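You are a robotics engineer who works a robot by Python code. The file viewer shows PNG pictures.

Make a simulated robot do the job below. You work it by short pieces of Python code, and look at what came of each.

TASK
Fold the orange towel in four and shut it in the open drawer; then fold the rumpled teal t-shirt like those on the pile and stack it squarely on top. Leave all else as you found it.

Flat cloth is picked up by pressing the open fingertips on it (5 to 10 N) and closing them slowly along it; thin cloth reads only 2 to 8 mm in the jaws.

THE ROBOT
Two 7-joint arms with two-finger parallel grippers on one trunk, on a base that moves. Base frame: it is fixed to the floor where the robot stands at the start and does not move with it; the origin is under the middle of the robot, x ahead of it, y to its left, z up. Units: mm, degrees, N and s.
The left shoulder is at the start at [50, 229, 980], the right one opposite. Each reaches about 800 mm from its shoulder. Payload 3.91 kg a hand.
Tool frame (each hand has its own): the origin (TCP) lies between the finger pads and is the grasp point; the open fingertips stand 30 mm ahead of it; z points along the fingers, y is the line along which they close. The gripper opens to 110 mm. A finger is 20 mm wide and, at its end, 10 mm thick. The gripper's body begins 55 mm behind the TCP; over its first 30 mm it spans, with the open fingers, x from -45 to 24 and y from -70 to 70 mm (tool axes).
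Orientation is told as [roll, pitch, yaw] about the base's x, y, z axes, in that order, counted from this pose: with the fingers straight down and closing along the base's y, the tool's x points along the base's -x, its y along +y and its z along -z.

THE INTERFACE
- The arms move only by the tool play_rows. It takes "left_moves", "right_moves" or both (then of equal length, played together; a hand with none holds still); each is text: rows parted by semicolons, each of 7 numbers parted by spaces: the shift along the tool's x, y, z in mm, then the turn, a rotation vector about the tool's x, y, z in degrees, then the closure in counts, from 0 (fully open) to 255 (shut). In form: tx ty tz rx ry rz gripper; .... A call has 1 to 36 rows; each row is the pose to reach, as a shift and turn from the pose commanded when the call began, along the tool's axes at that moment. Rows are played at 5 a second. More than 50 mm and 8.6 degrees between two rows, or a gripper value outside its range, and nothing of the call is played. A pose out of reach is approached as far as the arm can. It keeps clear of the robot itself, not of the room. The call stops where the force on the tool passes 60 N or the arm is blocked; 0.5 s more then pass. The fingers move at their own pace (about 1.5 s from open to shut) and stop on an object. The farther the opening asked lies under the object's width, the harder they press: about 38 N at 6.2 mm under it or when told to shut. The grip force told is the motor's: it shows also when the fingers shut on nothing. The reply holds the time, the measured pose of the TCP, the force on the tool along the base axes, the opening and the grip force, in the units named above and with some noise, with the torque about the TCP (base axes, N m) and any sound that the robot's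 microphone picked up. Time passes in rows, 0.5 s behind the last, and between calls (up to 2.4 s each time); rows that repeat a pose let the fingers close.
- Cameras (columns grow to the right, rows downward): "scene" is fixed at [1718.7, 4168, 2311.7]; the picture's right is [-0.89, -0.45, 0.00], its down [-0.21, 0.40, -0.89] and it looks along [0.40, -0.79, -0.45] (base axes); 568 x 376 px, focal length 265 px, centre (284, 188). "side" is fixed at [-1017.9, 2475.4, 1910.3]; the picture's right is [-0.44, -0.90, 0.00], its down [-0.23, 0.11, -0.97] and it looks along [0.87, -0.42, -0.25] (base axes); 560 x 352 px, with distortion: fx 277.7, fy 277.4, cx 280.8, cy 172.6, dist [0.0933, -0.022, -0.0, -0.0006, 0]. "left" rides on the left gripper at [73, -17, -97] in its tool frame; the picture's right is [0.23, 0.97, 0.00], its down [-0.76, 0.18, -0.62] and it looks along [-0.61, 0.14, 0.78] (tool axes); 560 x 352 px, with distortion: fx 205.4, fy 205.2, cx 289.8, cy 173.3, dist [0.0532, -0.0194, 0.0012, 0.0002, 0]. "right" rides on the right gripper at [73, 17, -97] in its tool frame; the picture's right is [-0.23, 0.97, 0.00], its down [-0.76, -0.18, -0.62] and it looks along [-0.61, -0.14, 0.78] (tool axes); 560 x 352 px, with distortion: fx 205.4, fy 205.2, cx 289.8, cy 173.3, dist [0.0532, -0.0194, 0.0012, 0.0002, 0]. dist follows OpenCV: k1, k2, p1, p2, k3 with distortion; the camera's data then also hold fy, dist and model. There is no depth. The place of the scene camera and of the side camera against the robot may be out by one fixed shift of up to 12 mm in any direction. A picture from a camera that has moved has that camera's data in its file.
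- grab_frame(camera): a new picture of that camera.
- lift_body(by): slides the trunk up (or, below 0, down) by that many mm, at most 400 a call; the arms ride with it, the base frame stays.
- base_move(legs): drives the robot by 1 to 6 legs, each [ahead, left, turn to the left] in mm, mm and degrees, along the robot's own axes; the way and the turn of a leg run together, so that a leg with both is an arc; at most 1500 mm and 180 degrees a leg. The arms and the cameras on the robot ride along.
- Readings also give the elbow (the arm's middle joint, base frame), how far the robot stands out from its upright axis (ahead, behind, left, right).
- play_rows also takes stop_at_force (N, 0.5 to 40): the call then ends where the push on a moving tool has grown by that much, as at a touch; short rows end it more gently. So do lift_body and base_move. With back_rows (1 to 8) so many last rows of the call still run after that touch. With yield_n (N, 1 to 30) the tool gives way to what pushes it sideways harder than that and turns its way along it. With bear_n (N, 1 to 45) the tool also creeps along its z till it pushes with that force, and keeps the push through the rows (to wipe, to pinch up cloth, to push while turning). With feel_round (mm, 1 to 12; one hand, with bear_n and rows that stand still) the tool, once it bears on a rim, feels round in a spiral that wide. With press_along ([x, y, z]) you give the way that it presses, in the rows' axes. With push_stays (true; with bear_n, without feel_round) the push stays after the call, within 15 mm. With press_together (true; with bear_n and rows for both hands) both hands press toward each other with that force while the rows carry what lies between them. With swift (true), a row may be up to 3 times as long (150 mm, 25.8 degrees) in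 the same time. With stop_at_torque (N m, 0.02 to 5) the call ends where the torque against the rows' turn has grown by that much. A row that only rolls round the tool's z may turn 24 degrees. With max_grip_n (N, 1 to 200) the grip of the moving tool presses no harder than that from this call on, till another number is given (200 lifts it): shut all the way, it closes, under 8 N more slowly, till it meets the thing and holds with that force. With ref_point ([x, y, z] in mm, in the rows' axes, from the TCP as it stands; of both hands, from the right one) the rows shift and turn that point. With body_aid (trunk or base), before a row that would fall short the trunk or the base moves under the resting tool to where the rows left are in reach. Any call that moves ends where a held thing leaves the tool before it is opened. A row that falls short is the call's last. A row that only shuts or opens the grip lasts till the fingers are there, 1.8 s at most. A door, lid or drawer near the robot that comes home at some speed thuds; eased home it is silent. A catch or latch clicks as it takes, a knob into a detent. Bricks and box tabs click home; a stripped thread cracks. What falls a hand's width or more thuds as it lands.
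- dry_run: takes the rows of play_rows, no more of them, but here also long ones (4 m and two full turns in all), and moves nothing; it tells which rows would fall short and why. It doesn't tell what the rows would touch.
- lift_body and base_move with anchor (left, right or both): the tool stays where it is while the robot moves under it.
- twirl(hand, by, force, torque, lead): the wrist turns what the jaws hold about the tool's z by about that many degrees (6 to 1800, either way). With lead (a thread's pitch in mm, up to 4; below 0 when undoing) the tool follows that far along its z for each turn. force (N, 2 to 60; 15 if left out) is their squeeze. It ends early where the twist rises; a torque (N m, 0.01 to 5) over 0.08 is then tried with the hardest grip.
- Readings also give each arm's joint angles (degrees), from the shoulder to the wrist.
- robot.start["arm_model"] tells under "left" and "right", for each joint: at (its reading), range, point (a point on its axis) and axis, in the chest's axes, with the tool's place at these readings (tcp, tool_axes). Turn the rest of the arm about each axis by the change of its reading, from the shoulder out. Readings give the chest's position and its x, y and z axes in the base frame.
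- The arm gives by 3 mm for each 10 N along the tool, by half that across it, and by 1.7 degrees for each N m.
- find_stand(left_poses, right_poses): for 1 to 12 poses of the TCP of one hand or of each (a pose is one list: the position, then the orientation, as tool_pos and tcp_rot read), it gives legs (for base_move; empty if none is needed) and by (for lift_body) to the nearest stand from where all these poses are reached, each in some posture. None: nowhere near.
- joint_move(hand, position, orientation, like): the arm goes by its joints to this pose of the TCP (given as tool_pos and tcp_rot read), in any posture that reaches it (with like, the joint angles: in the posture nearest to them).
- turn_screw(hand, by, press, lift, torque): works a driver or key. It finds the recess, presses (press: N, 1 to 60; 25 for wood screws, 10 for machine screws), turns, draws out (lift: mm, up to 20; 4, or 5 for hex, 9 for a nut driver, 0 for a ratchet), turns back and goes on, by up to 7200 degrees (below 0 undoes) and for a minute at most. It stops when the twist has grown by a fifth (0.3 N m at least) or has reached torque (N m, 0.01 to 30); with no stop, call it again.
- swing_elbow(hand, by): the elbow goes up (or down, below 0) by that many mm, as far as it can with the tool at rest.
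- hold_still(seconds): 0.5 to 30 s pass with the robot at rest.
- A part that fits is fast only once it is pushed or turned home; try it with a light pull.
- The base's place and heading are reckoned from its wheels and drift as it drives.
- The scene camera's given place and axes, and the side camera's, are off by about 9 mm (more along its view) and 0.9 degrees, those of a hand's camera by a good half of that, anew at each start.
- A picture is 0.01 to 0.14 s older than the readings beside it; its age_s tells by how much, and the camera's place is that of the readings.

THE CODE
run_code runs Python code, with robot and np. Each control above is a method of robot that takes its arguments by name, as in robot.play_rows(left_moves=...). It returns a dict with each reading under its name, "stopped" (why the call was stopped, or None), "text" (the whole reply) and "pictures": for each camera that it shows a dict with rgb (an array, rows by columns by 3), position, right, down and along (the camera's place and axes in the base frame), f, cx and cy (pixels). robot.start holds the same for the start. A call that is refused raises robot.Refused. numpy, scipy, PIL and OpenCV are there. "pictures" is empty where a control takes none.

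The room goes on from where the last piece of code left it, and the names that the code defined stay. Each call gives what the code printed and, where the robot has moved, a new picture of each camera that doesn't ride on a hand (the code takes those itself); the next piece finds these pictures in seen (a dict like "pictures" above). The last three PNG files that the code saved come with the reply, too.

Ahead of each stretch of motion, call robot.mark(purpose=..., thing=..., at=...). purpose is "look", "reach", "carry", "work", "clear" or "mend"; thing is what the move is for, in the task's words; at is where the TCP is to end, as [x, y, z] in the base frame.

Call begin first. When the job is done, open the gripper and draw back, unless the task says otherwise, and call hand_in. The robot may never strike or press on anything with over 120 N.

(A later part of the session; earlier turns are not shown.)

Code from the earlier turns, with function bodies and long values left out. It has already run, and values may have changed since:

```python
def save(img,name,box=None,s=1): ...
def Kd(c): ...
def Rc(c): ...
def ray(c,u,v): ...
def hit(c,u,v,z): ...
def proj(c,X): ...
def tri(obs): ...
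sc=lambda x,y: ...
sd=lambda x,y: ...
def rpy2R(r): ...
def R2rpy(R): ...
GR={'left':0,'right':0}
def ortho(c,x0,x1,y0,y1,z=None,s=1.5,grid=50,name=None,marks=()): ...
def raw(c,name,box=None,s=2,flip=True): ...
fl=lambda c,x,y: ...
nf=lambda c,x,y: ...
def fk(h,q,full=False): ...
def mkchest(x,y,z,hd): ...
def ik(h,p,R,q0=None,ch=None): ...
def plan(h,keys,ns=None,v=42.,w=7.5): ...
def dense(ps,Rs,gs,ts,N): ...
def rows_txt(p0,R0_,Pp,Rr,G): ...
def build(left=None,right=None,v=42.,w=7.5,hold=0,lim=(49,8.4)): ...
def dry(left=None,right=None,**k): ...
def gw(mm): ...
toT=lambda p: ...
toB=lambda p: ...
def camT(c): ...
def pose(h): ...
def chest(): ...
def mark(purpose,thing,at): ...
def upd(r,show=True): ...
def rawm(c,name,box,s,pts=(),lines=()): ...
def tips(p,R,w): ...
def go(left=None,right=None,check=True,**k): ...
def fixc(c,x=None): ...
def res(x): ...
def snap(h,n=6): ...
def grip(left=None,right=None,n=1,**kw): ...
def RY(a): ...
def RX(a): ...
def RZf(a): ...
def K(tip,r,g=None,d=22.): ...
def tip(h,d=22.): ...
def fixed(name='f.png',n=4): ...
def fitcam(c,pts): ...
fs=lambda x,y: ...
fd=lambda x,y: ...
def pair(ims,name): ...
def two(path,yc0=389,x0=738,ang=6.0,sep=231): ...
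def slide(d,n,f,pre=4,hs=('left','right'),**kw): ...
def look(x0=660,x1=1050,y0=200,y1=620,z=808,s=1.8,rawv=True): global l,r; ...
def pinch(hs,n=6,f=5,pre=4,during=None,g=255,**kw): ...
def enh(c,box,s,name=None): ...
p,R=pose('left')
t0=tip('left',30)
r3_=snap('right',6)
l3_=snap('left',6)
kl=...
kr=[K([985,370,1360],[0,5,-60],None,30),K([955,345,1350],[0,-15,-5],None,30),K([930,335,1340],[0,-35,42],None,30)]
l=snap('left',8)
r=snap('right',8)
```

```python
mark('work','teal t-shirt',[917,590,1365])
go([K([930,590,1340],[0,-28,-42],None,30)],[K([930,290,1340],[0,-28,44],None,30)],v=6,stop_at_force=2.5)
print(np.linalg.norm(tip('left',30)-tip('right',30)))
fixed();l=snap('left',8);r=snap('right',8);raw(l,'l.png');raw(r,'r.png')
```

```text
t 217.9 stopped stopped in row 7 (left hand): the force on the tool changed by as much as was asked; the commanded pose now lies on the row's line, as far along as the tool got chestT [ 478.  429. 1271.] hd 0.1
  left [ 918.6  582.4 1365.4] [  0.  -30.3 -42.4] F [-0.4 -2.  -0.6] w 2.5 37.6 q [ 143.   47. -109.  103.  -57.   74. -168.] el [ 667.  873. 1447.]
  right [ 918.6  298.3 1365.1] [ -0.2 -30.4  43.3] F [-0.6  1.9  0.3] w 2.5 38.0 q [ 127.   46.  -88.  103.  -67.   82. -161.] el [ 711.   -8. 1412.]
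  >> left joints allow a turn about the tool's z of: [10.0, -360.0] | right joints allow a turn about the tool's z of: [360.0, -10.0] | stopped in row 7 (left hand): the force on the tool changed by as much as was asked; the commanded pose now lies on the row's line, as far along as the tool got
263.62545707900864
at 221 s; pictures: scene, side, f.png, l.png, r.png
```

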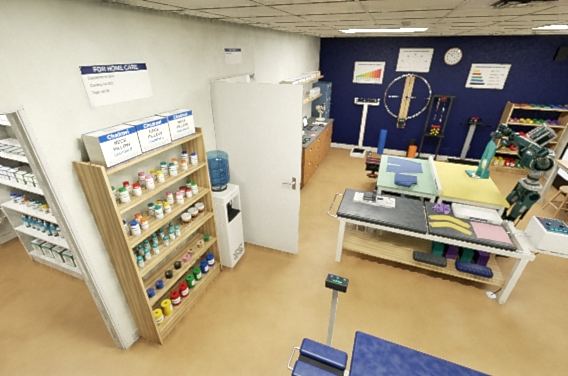

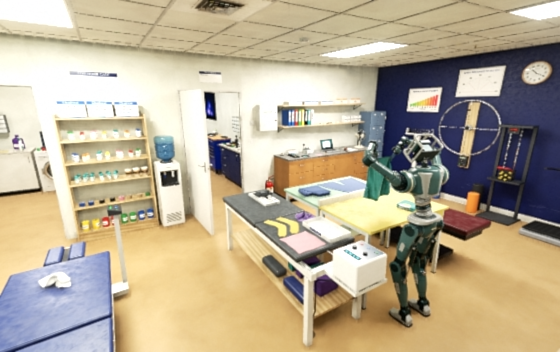

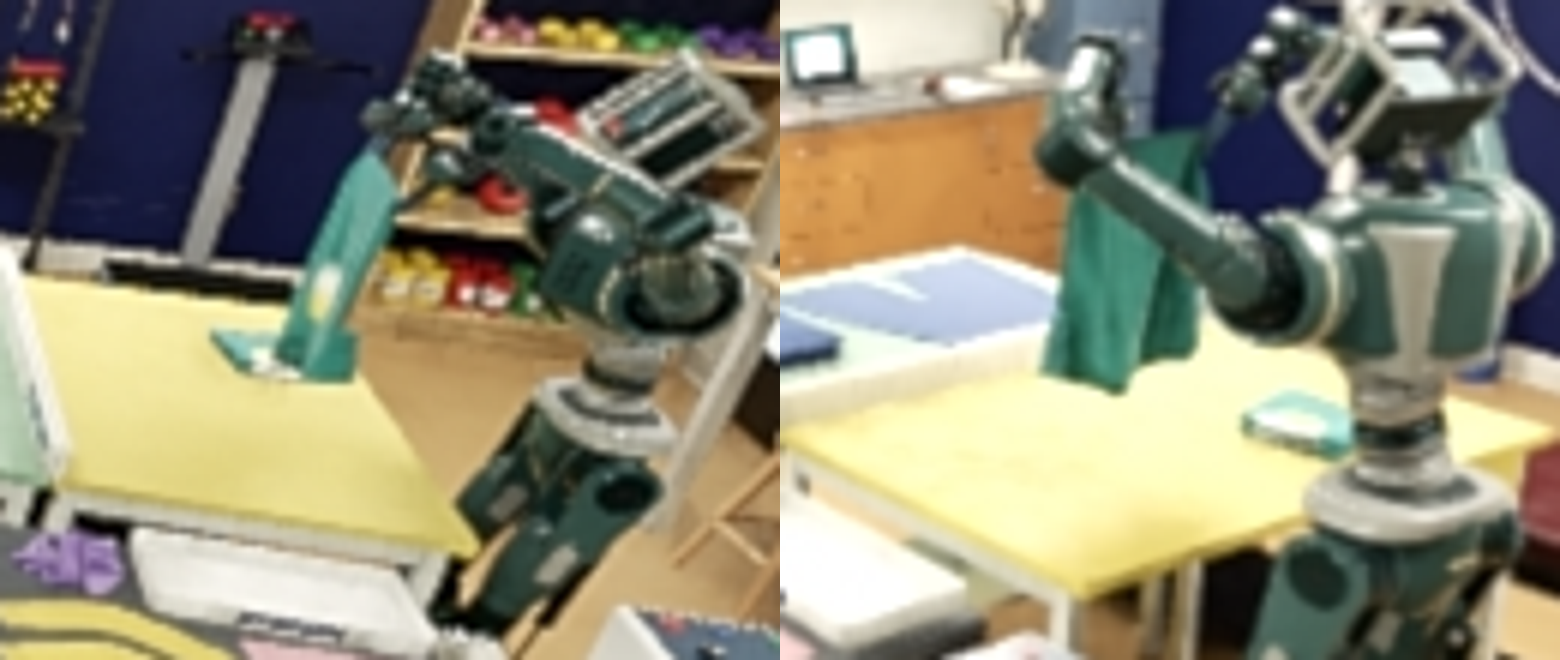

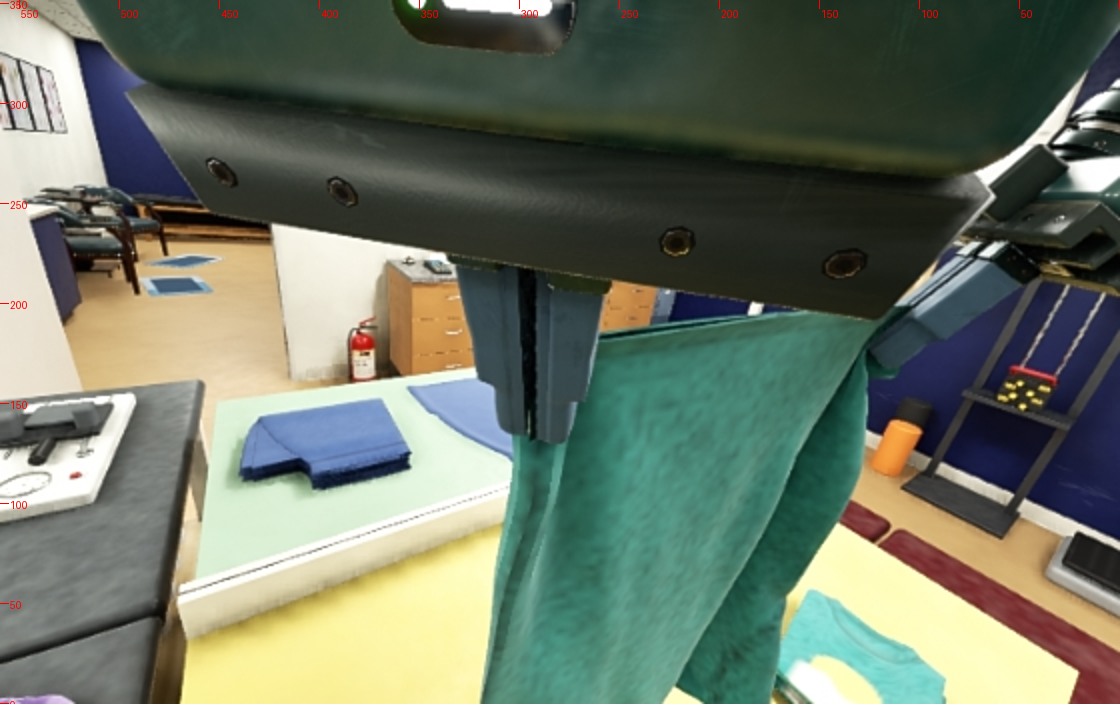

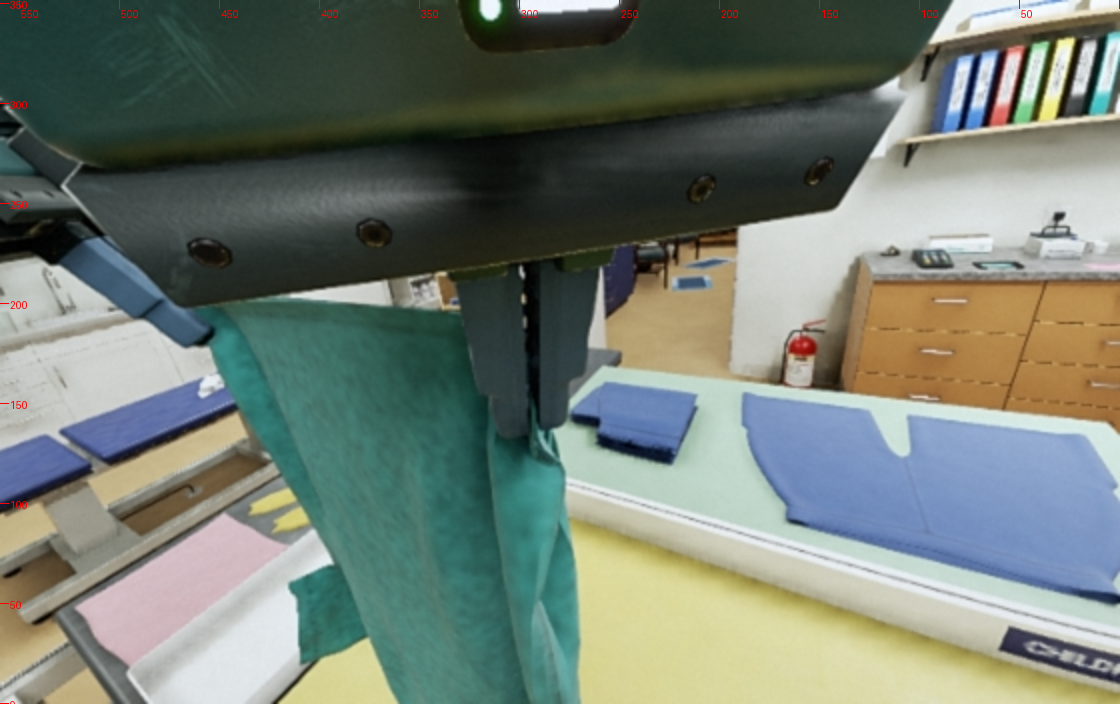

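```python
print(tri([fd(1120,392),fs(350,378)]),tri([fd(1045,372),fs(310,380)]))
mark('work','teal t-shirt',[1110,560,860])
upd(robot.lift_body(by=-100))
yl,yr=560,300
path=[(800,1235,-24,45),(742,1205,-20,48),(765,1165,-18,47),(850,1100,-16,42),(950,1010,-18,34),(1040,925,-24,27)]
go([K([x,yl,z],[0,p,-w],None,30) for x,z,p,w in path],[K([x,yr,z+2],[0,p,w],None,30) for x,z,p,w in path],v=28)
fixed();look(x0=680,x1=1150,y0=160,y1=700,z=806,s=1.45)
```

```text
(array([885.4, 482.4, 977.2]), [np.float64(2.7), np.float64(2.7)]) (array([972.8, 555.7, 993.8]), [np.float64(0.4), np.float64(0.4)])
t 222.5 stopped None chestT [ 478.  429. 1170.] hd 0.1
  left [ 917.5  581.3 1267.2] [  0.1 -30.3 -42.1] F [-0.3 -1.5 -0.3] w 2.5 38.4 q [ 144.   47. -109.  103.  -57.   74. -167.] el [ 667.  872. 1348.]
  right [ 917.2  297.7 1266.8] [ -0.3 -30.4  43.3] F [-0.7  1.9  0.3] w 2.5 38.2 q [ 128.   46.  -88.  102.  -67.   83. -161.] el [ 711.   -8. 1311.]
t 228.2 stopped None chestT [ 478.  429. 1171.] hd 0.1
  left [1028.9  567.2  950. ] [  0.2 -23.6 -27.3] F [-0.3 -1.6  0.1] w 2.5 37.9 q [ 104.   36. -118.   96.  -95.   50. -144.] el [ 785.  824. 1225.]
  right [1028.7  294.1  952. ] [ -0.1 -23.8  27.4] F [-0.6  1.3  0.4] w 2.5 38.4 q [  98.   37. -109.   96.  -99.   55. -145.] el [ 784.   26. 1199.]
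  >> left joints allow a turn about the tool's z of: [20.0, -320.0] | right joints allow a turn about the tool's z of: [320.0, -20.0]
at 229 s; pictures: scene, side, f.png, l.png, o.png
```

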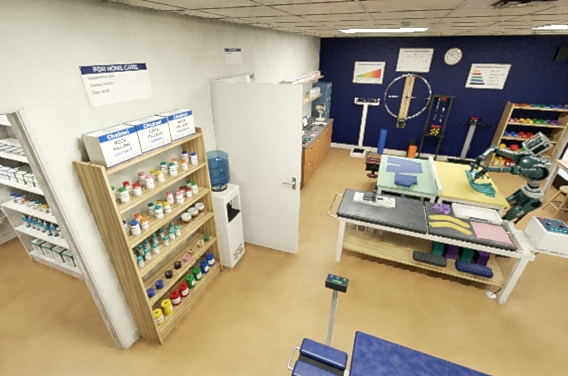

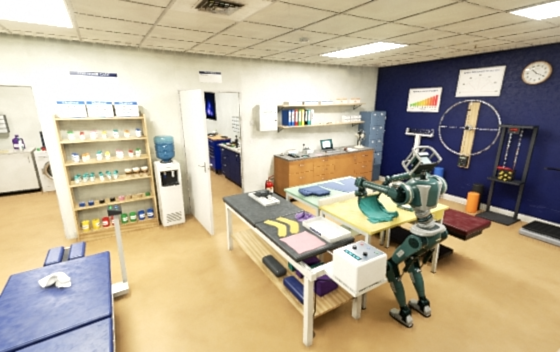

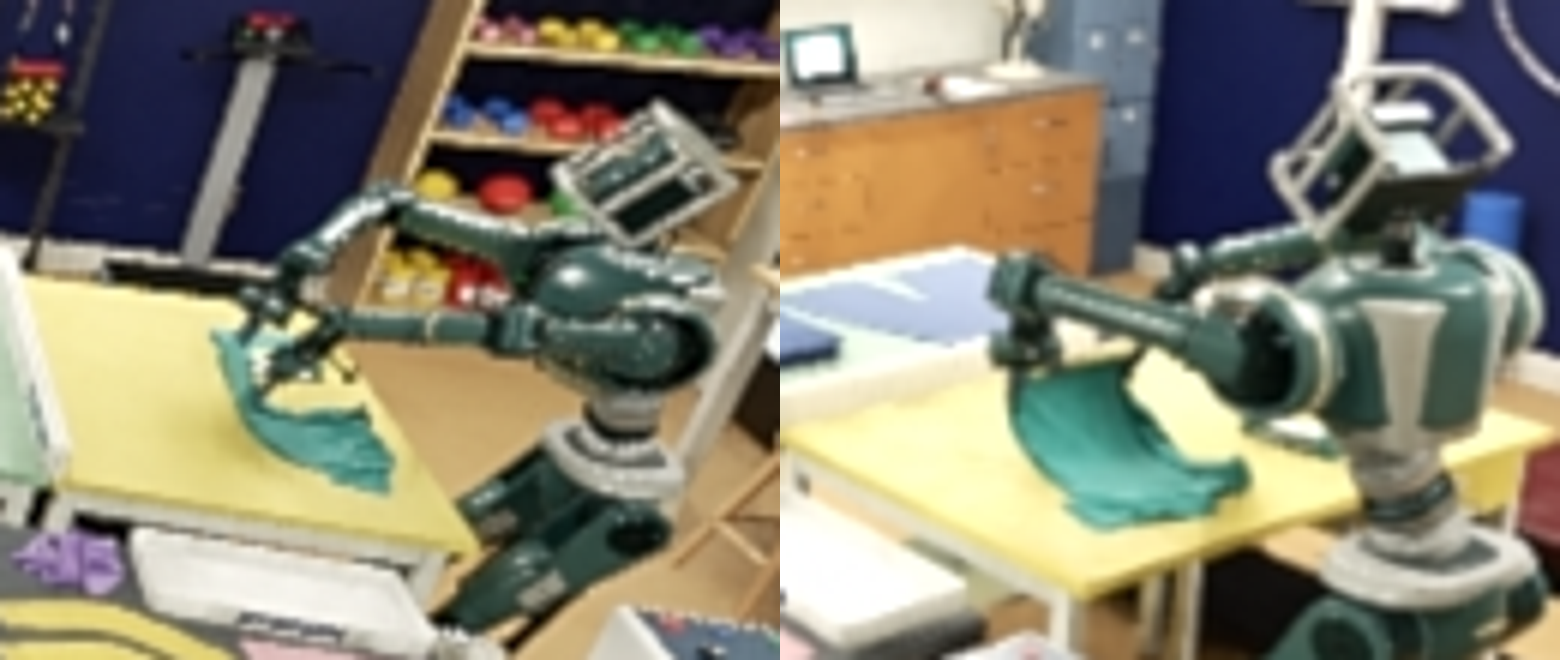

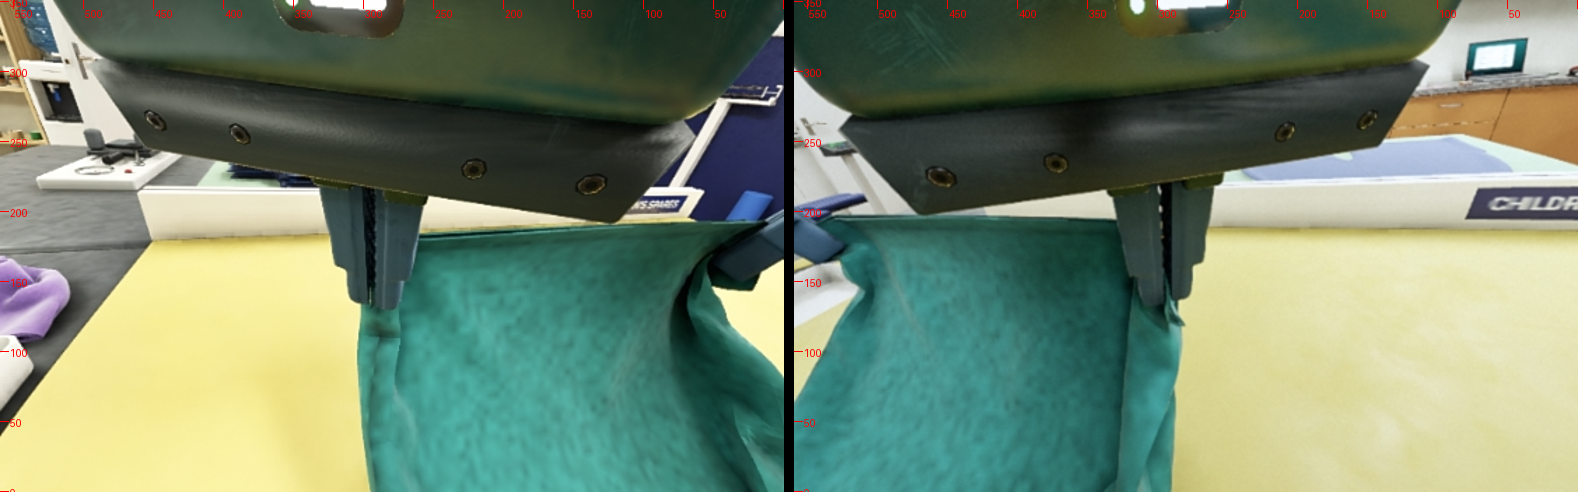

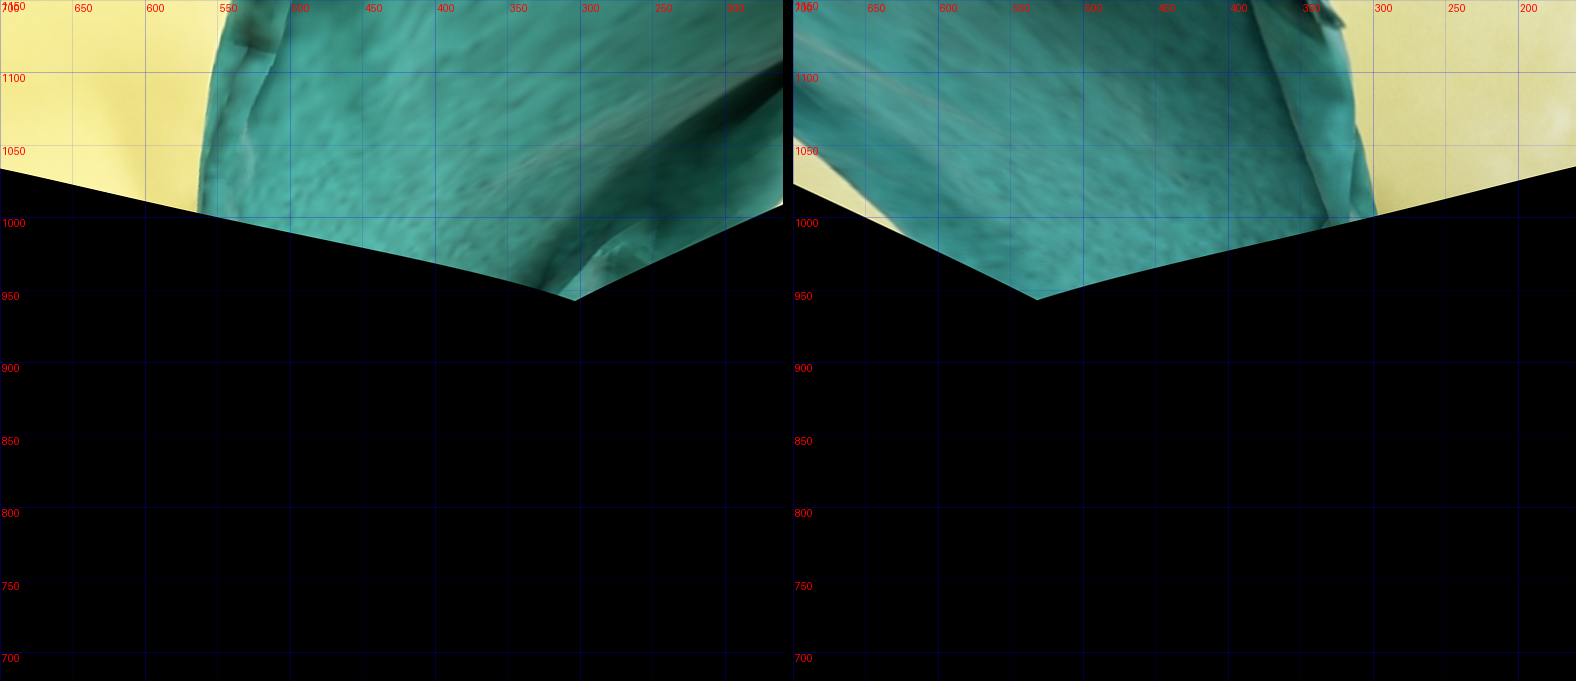

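```python
path=[(1095,865,-26,24),(1135,816,-28,22)]
go([K([x,yl,z],[0,p,-w],None,30) for x,z,p,w in path],[K([x,yr,z+2],[0,p,w],None,30) for x,z,p,w in path],v=20)
look(x0=980,x1=1250,y0=240,y1=640,z=806,s=1.45)
```

```text
t 231.3 stopped None chestT [ 478.  429. 1171.] hd 0.1
  left [1122.1  564.9  843.4] [  0.  -28.1 -21.7] F [-0.5 -1.5  0. ] w 2.5 38.3 q [  86.   22. -116.   64.  -95.   38. -152.] el [ 821.  758. 1141.]
  right [1122.1  295.3  844.2] [  0.  -27.8  22.1] F [-1.1  1.2  1.4] w 2.5 38.1 q [  82.   23. -108.   64. -100.   42. -154.] el [ 817.   95. 1125.]
  >> left joints allow a turn about the tool's z of: [20.0, -330.0] | right joints allow a turn about the tool's z of: [360.0, -20.0]
at 231 s; pictures: scene, side, l.png, o.png
```

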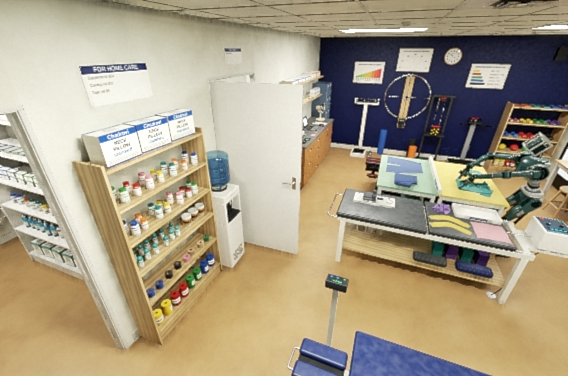

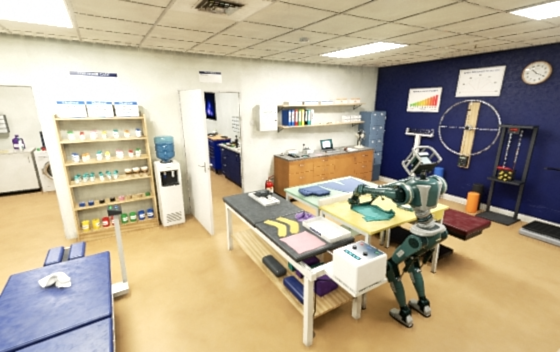

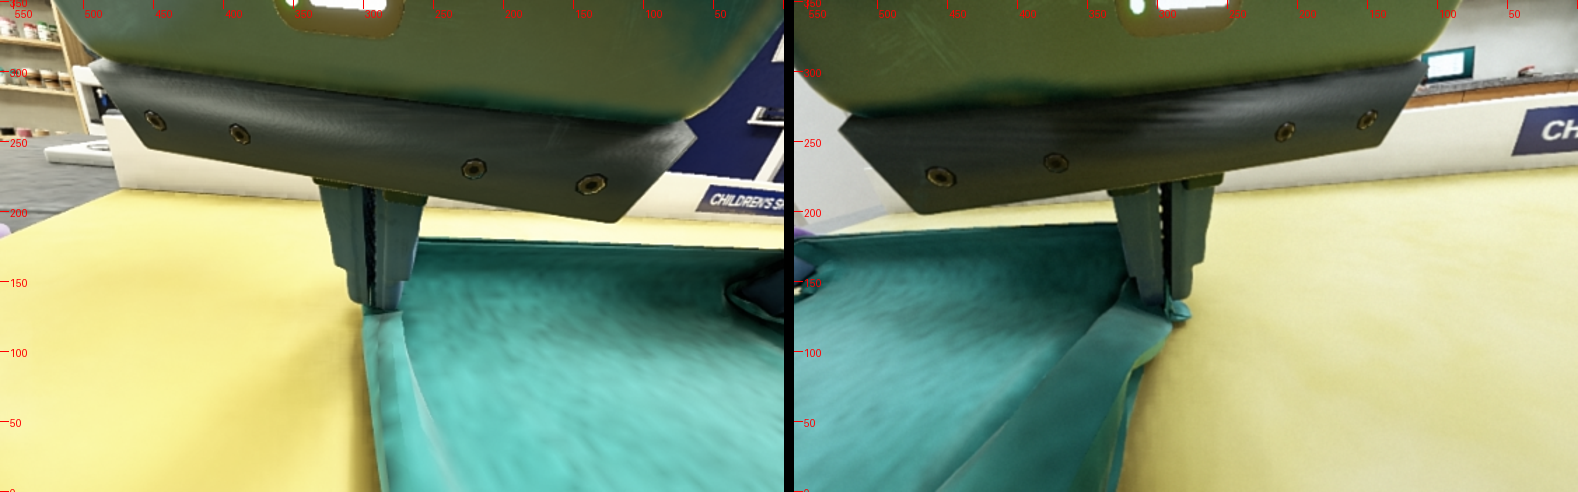

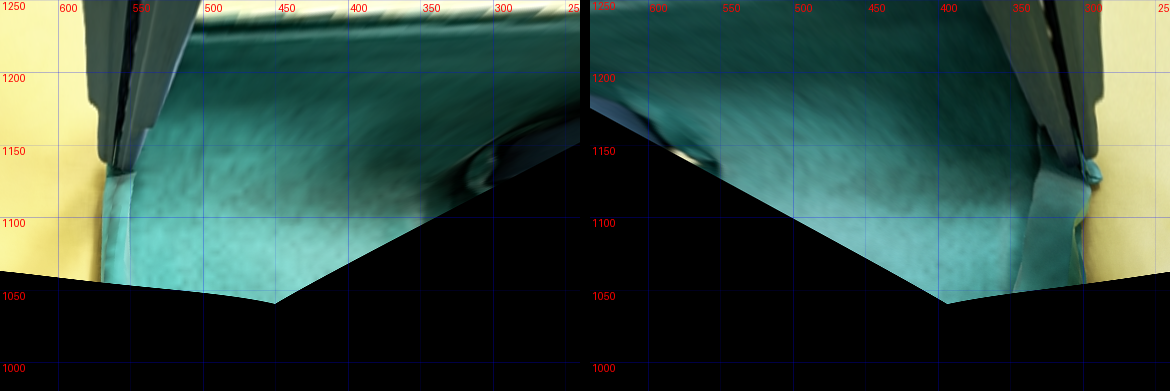

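```python
mark('clear','teal t-shirt',[790,600,1090])
go([K([1137,561,817],[0,-28,-22],255,30),K([1138,563,818],[0,-28,-22],gw(26),30),K([1132,580,850],[0,-24,-22],gw(30),30),K([1040,610,960],[0,-12,-25],gw(50),30),K([800,600,1060],[0,0,-30],gw(100),30)],
   [K([1137,299,819],[0,-28,22],255,30),K([1138,297,820],[0,-28,22],gw(26),30),K([1132,280,852],[0,-24,22],gw(30),30),K([1040,250,960],[0,-12,25],gw(50),30),K([800,260,1060],[0,0,30],gw(100),30)],v=28)
look(x0=680,x1=1220,y0=160,y1=700,z=808,s=1.45)
```

```text
t 235.6 stopped None chestT [ 478.  429. 1172.] hd 0.1
  left [ 798.9  602.  1089.7] [  0.3   0.  -29.9] F [-0.3 -0.3  0.1] w 101.2 0.1 q [ 129.   50. -109.  130.  -64.   84. -136.] el [ 698.  884. 1300.]
  right [ 799.7  260.7 1089.7] [-0.1  0.  29.5] F [ 0.1 -0.   0.1] w 100.8 0.1 q [ 120.   51.  -99.  129.  -66.   90. -133.] el [ 714.  -27. 1274.]
  >> left joints allow a turn about the tool's z of: [40.0, -320.0] | right joints allow a turn about the tool's z of: [320.0, -40.0]
at 236 s; pictures: scene, side, l.png, o.png
```

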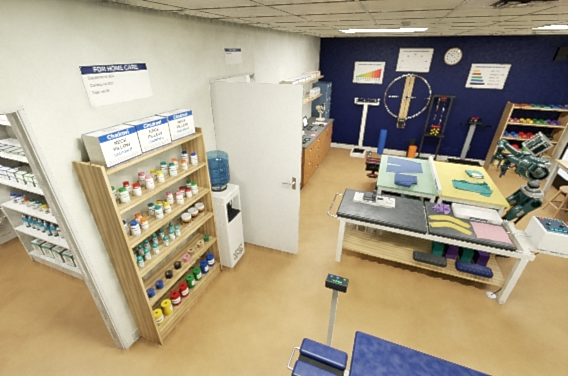

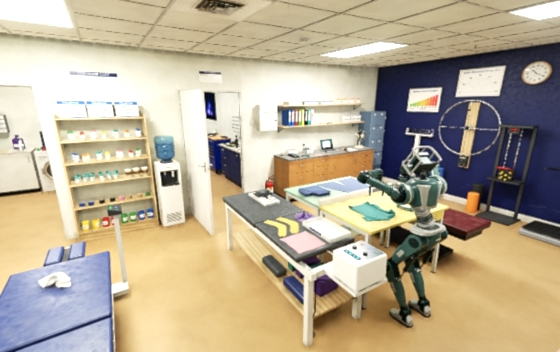

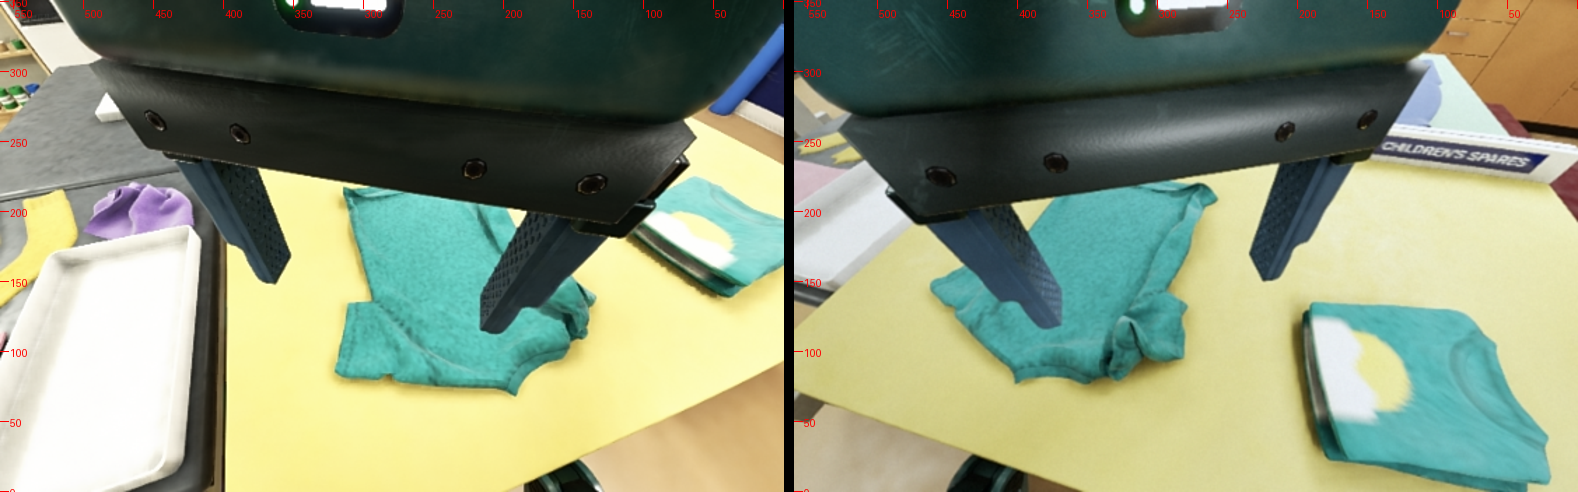

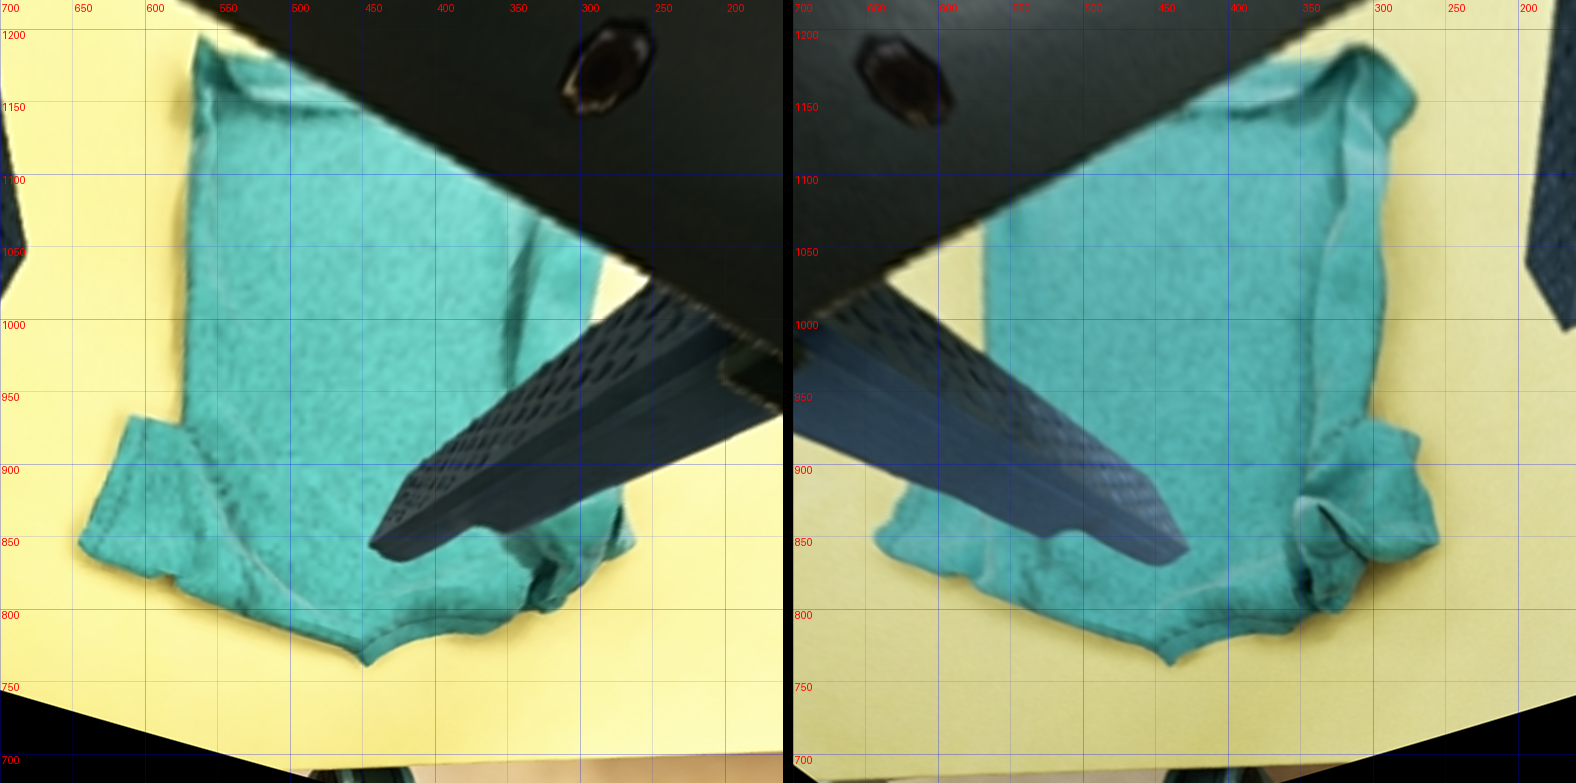

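```python
l=snap('left',20);r=snap('right',20);lc=l;rc=r
pair([raw(r,None,(245,65,385,230),5.5),enh(r,(245,65,385,230),5.5)],'r.png');pair([raw(l,None,(125,60,335,225),3.8),enh(l,(125,60,335,225),3.8)],'l.png')
```

```text
at 236 s; pictures: r.png, l.png
```

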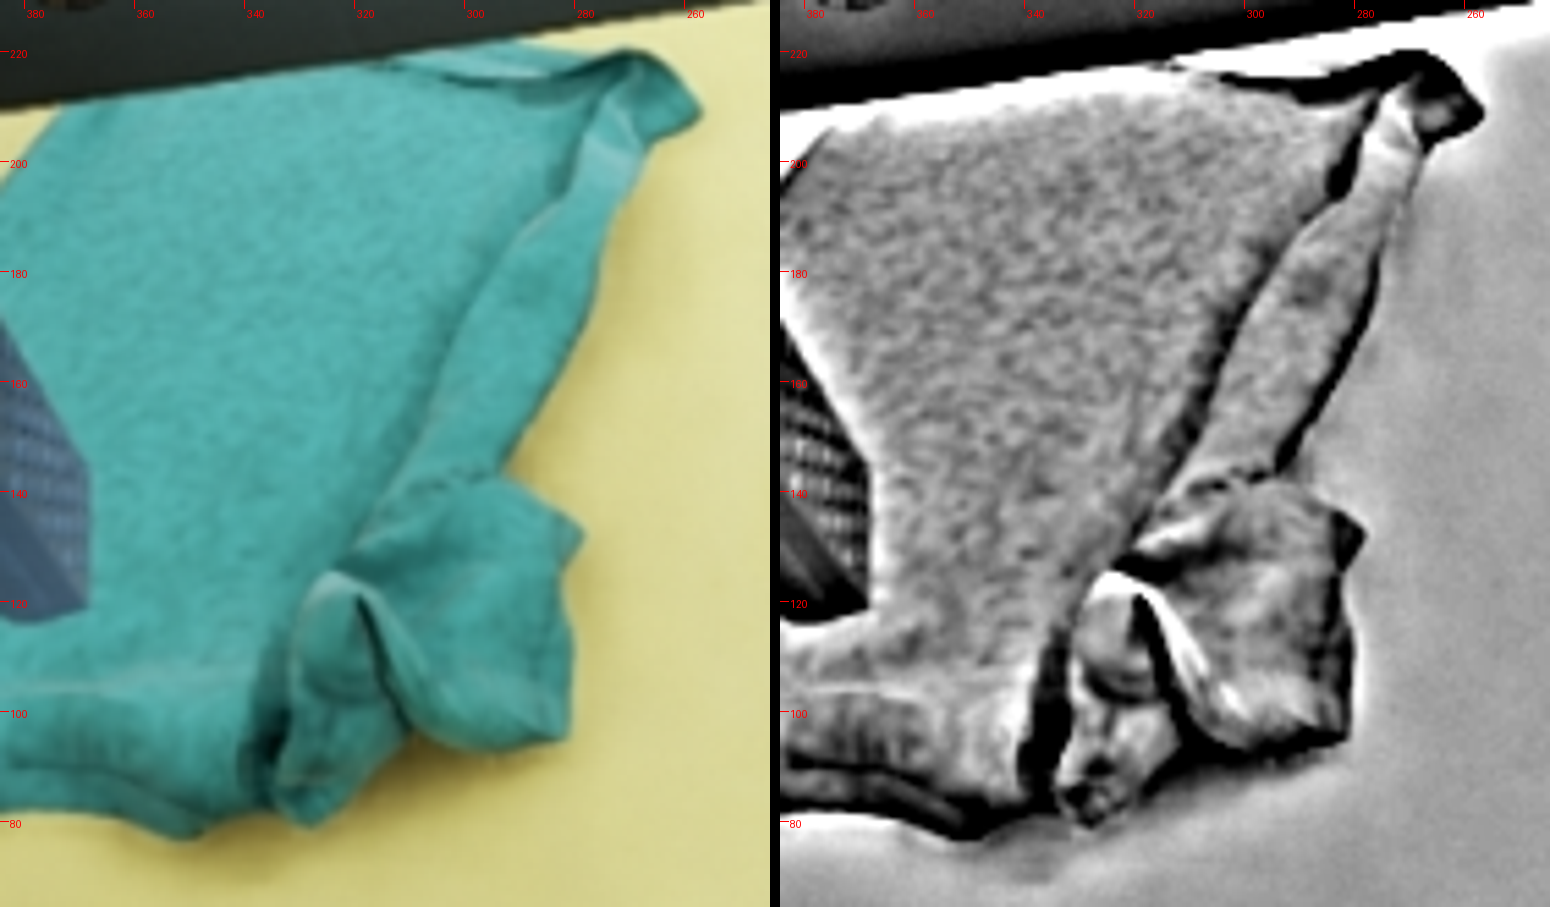

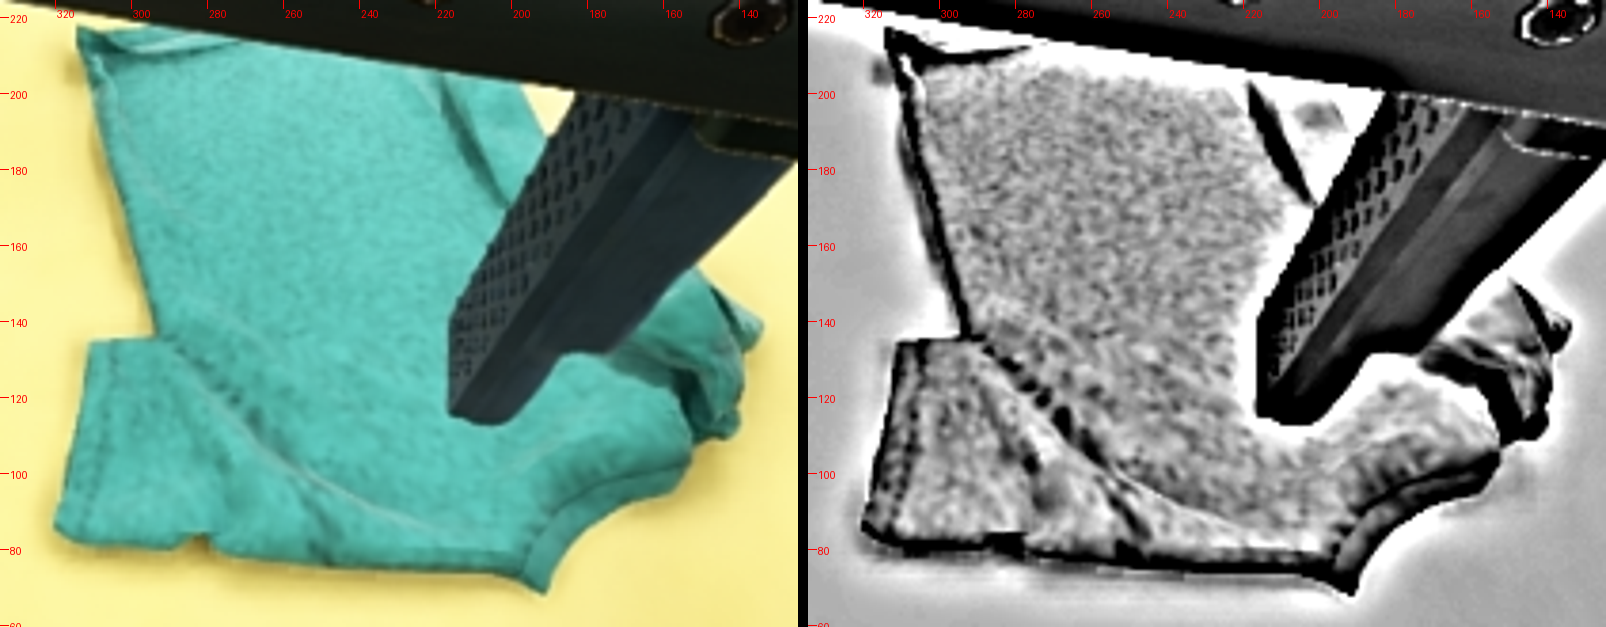

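```python
ZC={'left':802.,'right':805.}
mark('work','teal t-shirt',[822,178,836])
go([K([860,620,900],[0,0,-20],230,30),K([866,620,830],[0,0,-15],255,30),K([866,620,804],[0,0,-15],255,30)],[K([860,275,900],[0,0,22],230,30),K([868,276,835],[0,0,15],255,30),K([868,276,808],[0,0,15],255,30)],v=32)
slide({'left':[-42,0,0],'right':[-46,-98,0]},11,6,pre=4)
look(x0=680,x1=1220,y0=130,y1=670,z=806,s=1.45);fixed()
```

```text
t 238.1 stopped None chestT [ 478.  429. 1171.] hd 0.1
  left [865.8 618.4 833.3] [ -0.5   0.3 -15.1] F [-0.3 -0.6  0.6] w 0.0 27.2 q [  96.   42. -127.  113.  -98.   58. -124.] el [ 769.  853. 1184.]
  right [867.5 276.9 838.4] [ 0.   0.1 15.3] F [0.2 0.2 0.2] w 0.0 29.0 q [  91.   38. -119.  112. -100.   64. -120.] el [ 782.   22. 1164.]
  >> left joints allow a turn about the tool's z of: [50.0, -300.0] | right joints allow a turn about the tool's z of: [300.0, -50.0]
t 241.8 stopped None chestT [ 478.  429. 1171.] hd 0.1
  left [825.5 617.6 830.9] [ -0.5  -0.3 -15.1] F [ 1.3 -1.   7.4] w 0.0 27.7 q [  96.   45. -128.  121. -106.   58. -116.] el [ 760.  865. 1181.]
  right [822.3 180.  833.6] [ 0.5 -0.5 15.4] F [1.2 1.8 5.8] w 0.0 29.1 q [  92.   59. -124.  122. -108.   62. -128.] el [ 702.  -57. 1167.]
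  >> left joints allow a turn about the tool's z of: [60.0, -300.0] | right joints allow a turn about the tool's z of: [300.0, -50.0]
at 242 s; pictures: scene, side, l.png, o.png, f.png
```

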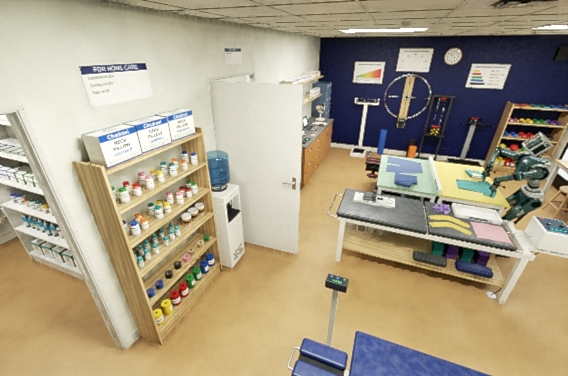

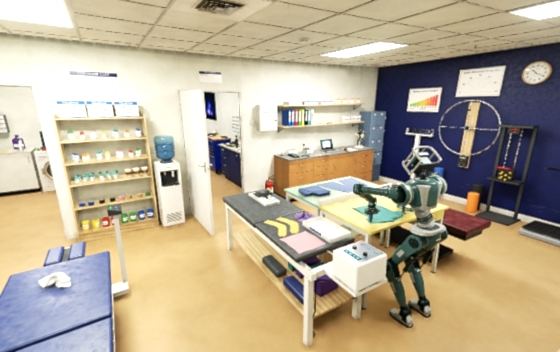

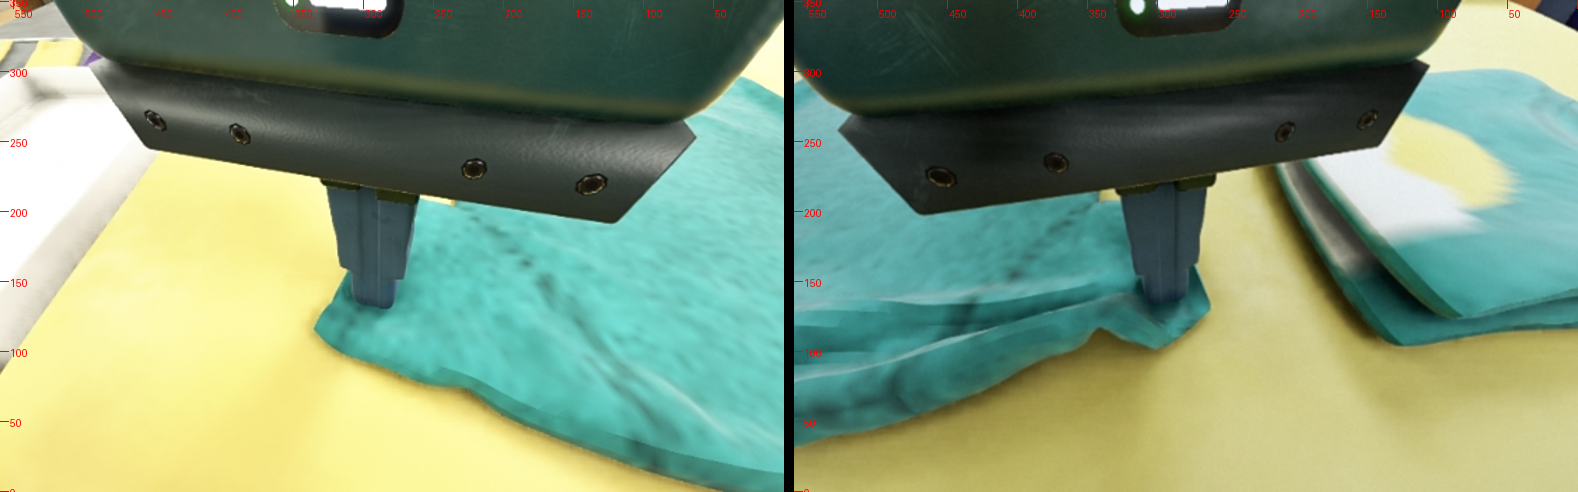

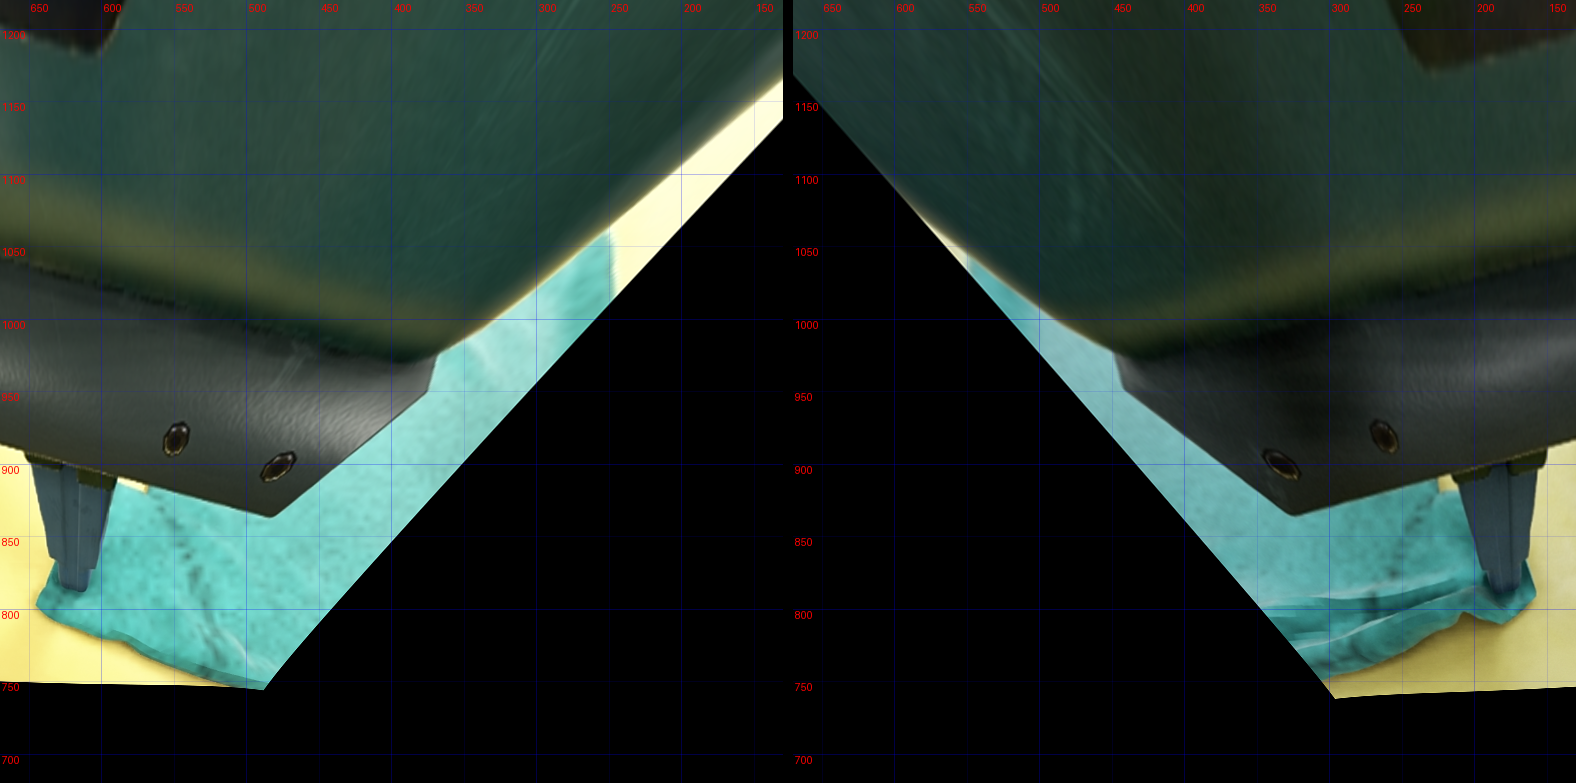

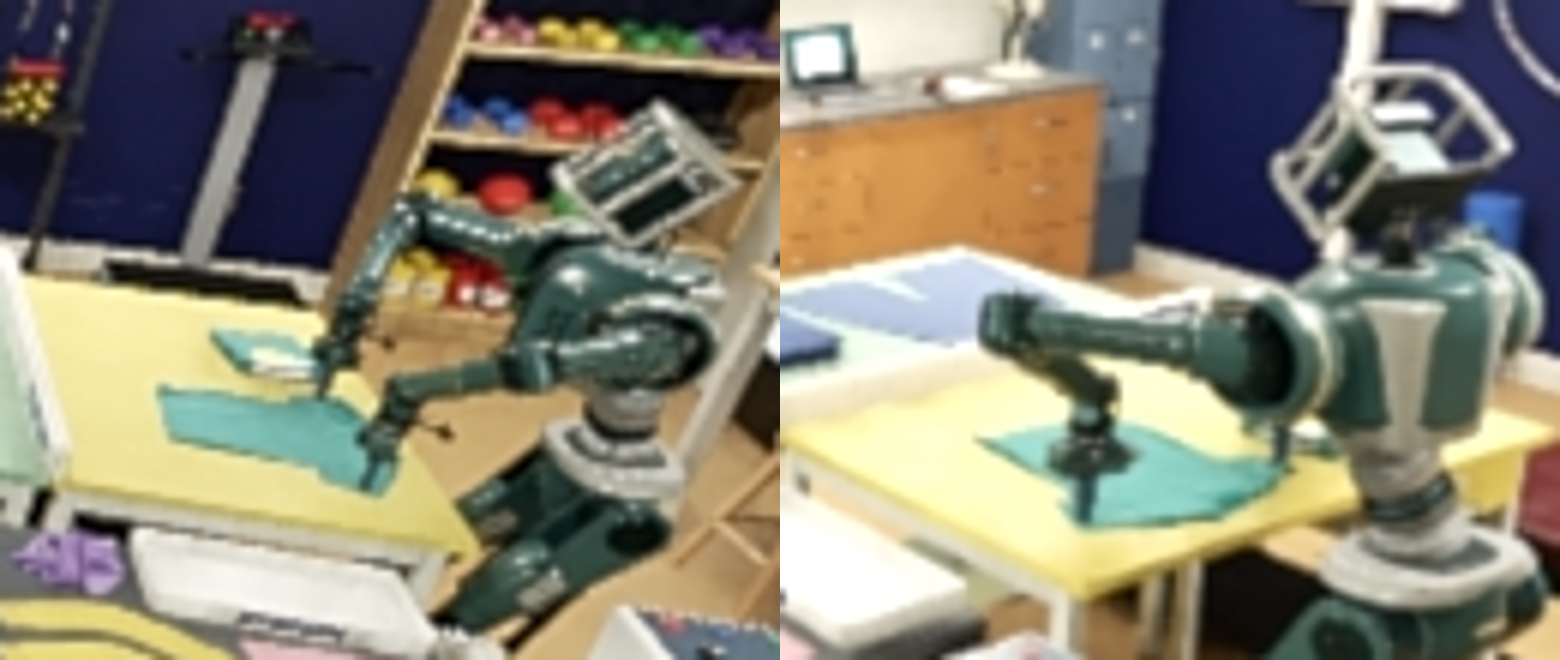

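```python
print(pose('left'),pose('right'),chest(),GR)
```

```text
(array([825.48067934, 617.55614161, 830.9       ]), array([[-0.9654594 ,  0.2605387 ,  0.00278169],
       [ 0.26050094,  0.96542397, -0.00978917],
       [-0.00523596, -0.00872642, -0.99994822]])) (array([822.29022022, 180.01456533, 833.6       ]), array([[-0.96405869, -0.26561942,  0.00609551],
       [-0.26554601,  0.96403847,  0.01073051],
       [-0.00872654,  0.0087262 , -0.99992385]])) (array([ 477.51681098,  429.26679959, 1170.7       ]), array([[ 1.00003708,  0.00001186, -0.00058793],
       [-0.00001186,  1.00003708,  0.00015602],
       [ 0.0006    , -0.0001    ,  1.        ]])) {'left': 255, 'right': 255}
at 242 s; pictures: none, as the robot has not moved
```

```python
mark('clear','teal t-shirt',[800,600,1090])
tl=tip('left',30);tr=tip('right',30)
go([K(tl+[0,0,30],[0,0,-15],255,30),K([800,600,1060],[0,0,-30],gw(100),30)],
   [K(tr+[0,0,30],[0,0,15],255,30),K([800,260,1060],[0,0,30],gw(100),30)])
look(680,1200,100,700,z=803,s=1.3)
a,b=fixed()
```

```text
t 244.0 stopped None chestT [ 478.  429. 1171.] hd 0.1
  left [ 799.3  599.2 1087.5] [  0.1   0.5 -29.9] F [-0.2 -0.2  0.1] w 100.4 0.0 q [ 124.   50. -103.  129.  -65.   88. -134.] el [ 708.  884. 1285.]
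  right [ 800.5  260.9 1087.5] [ 0.1  0.5 29.7] F [ 0.1 -0.1  0.1] w 100.1 0.2 q [ 122.   50. -101.  129.  -66.   88. -134.] el [ 712.  -25. 1279.]
  >> left joints allow a turn about the tool's z of: [40.0, -320.0] | right joints allow a turn about the tool's z of: [320.0, -40.0]
at 244 s; pictures: scene, side, l.png, o.png, f.png
```

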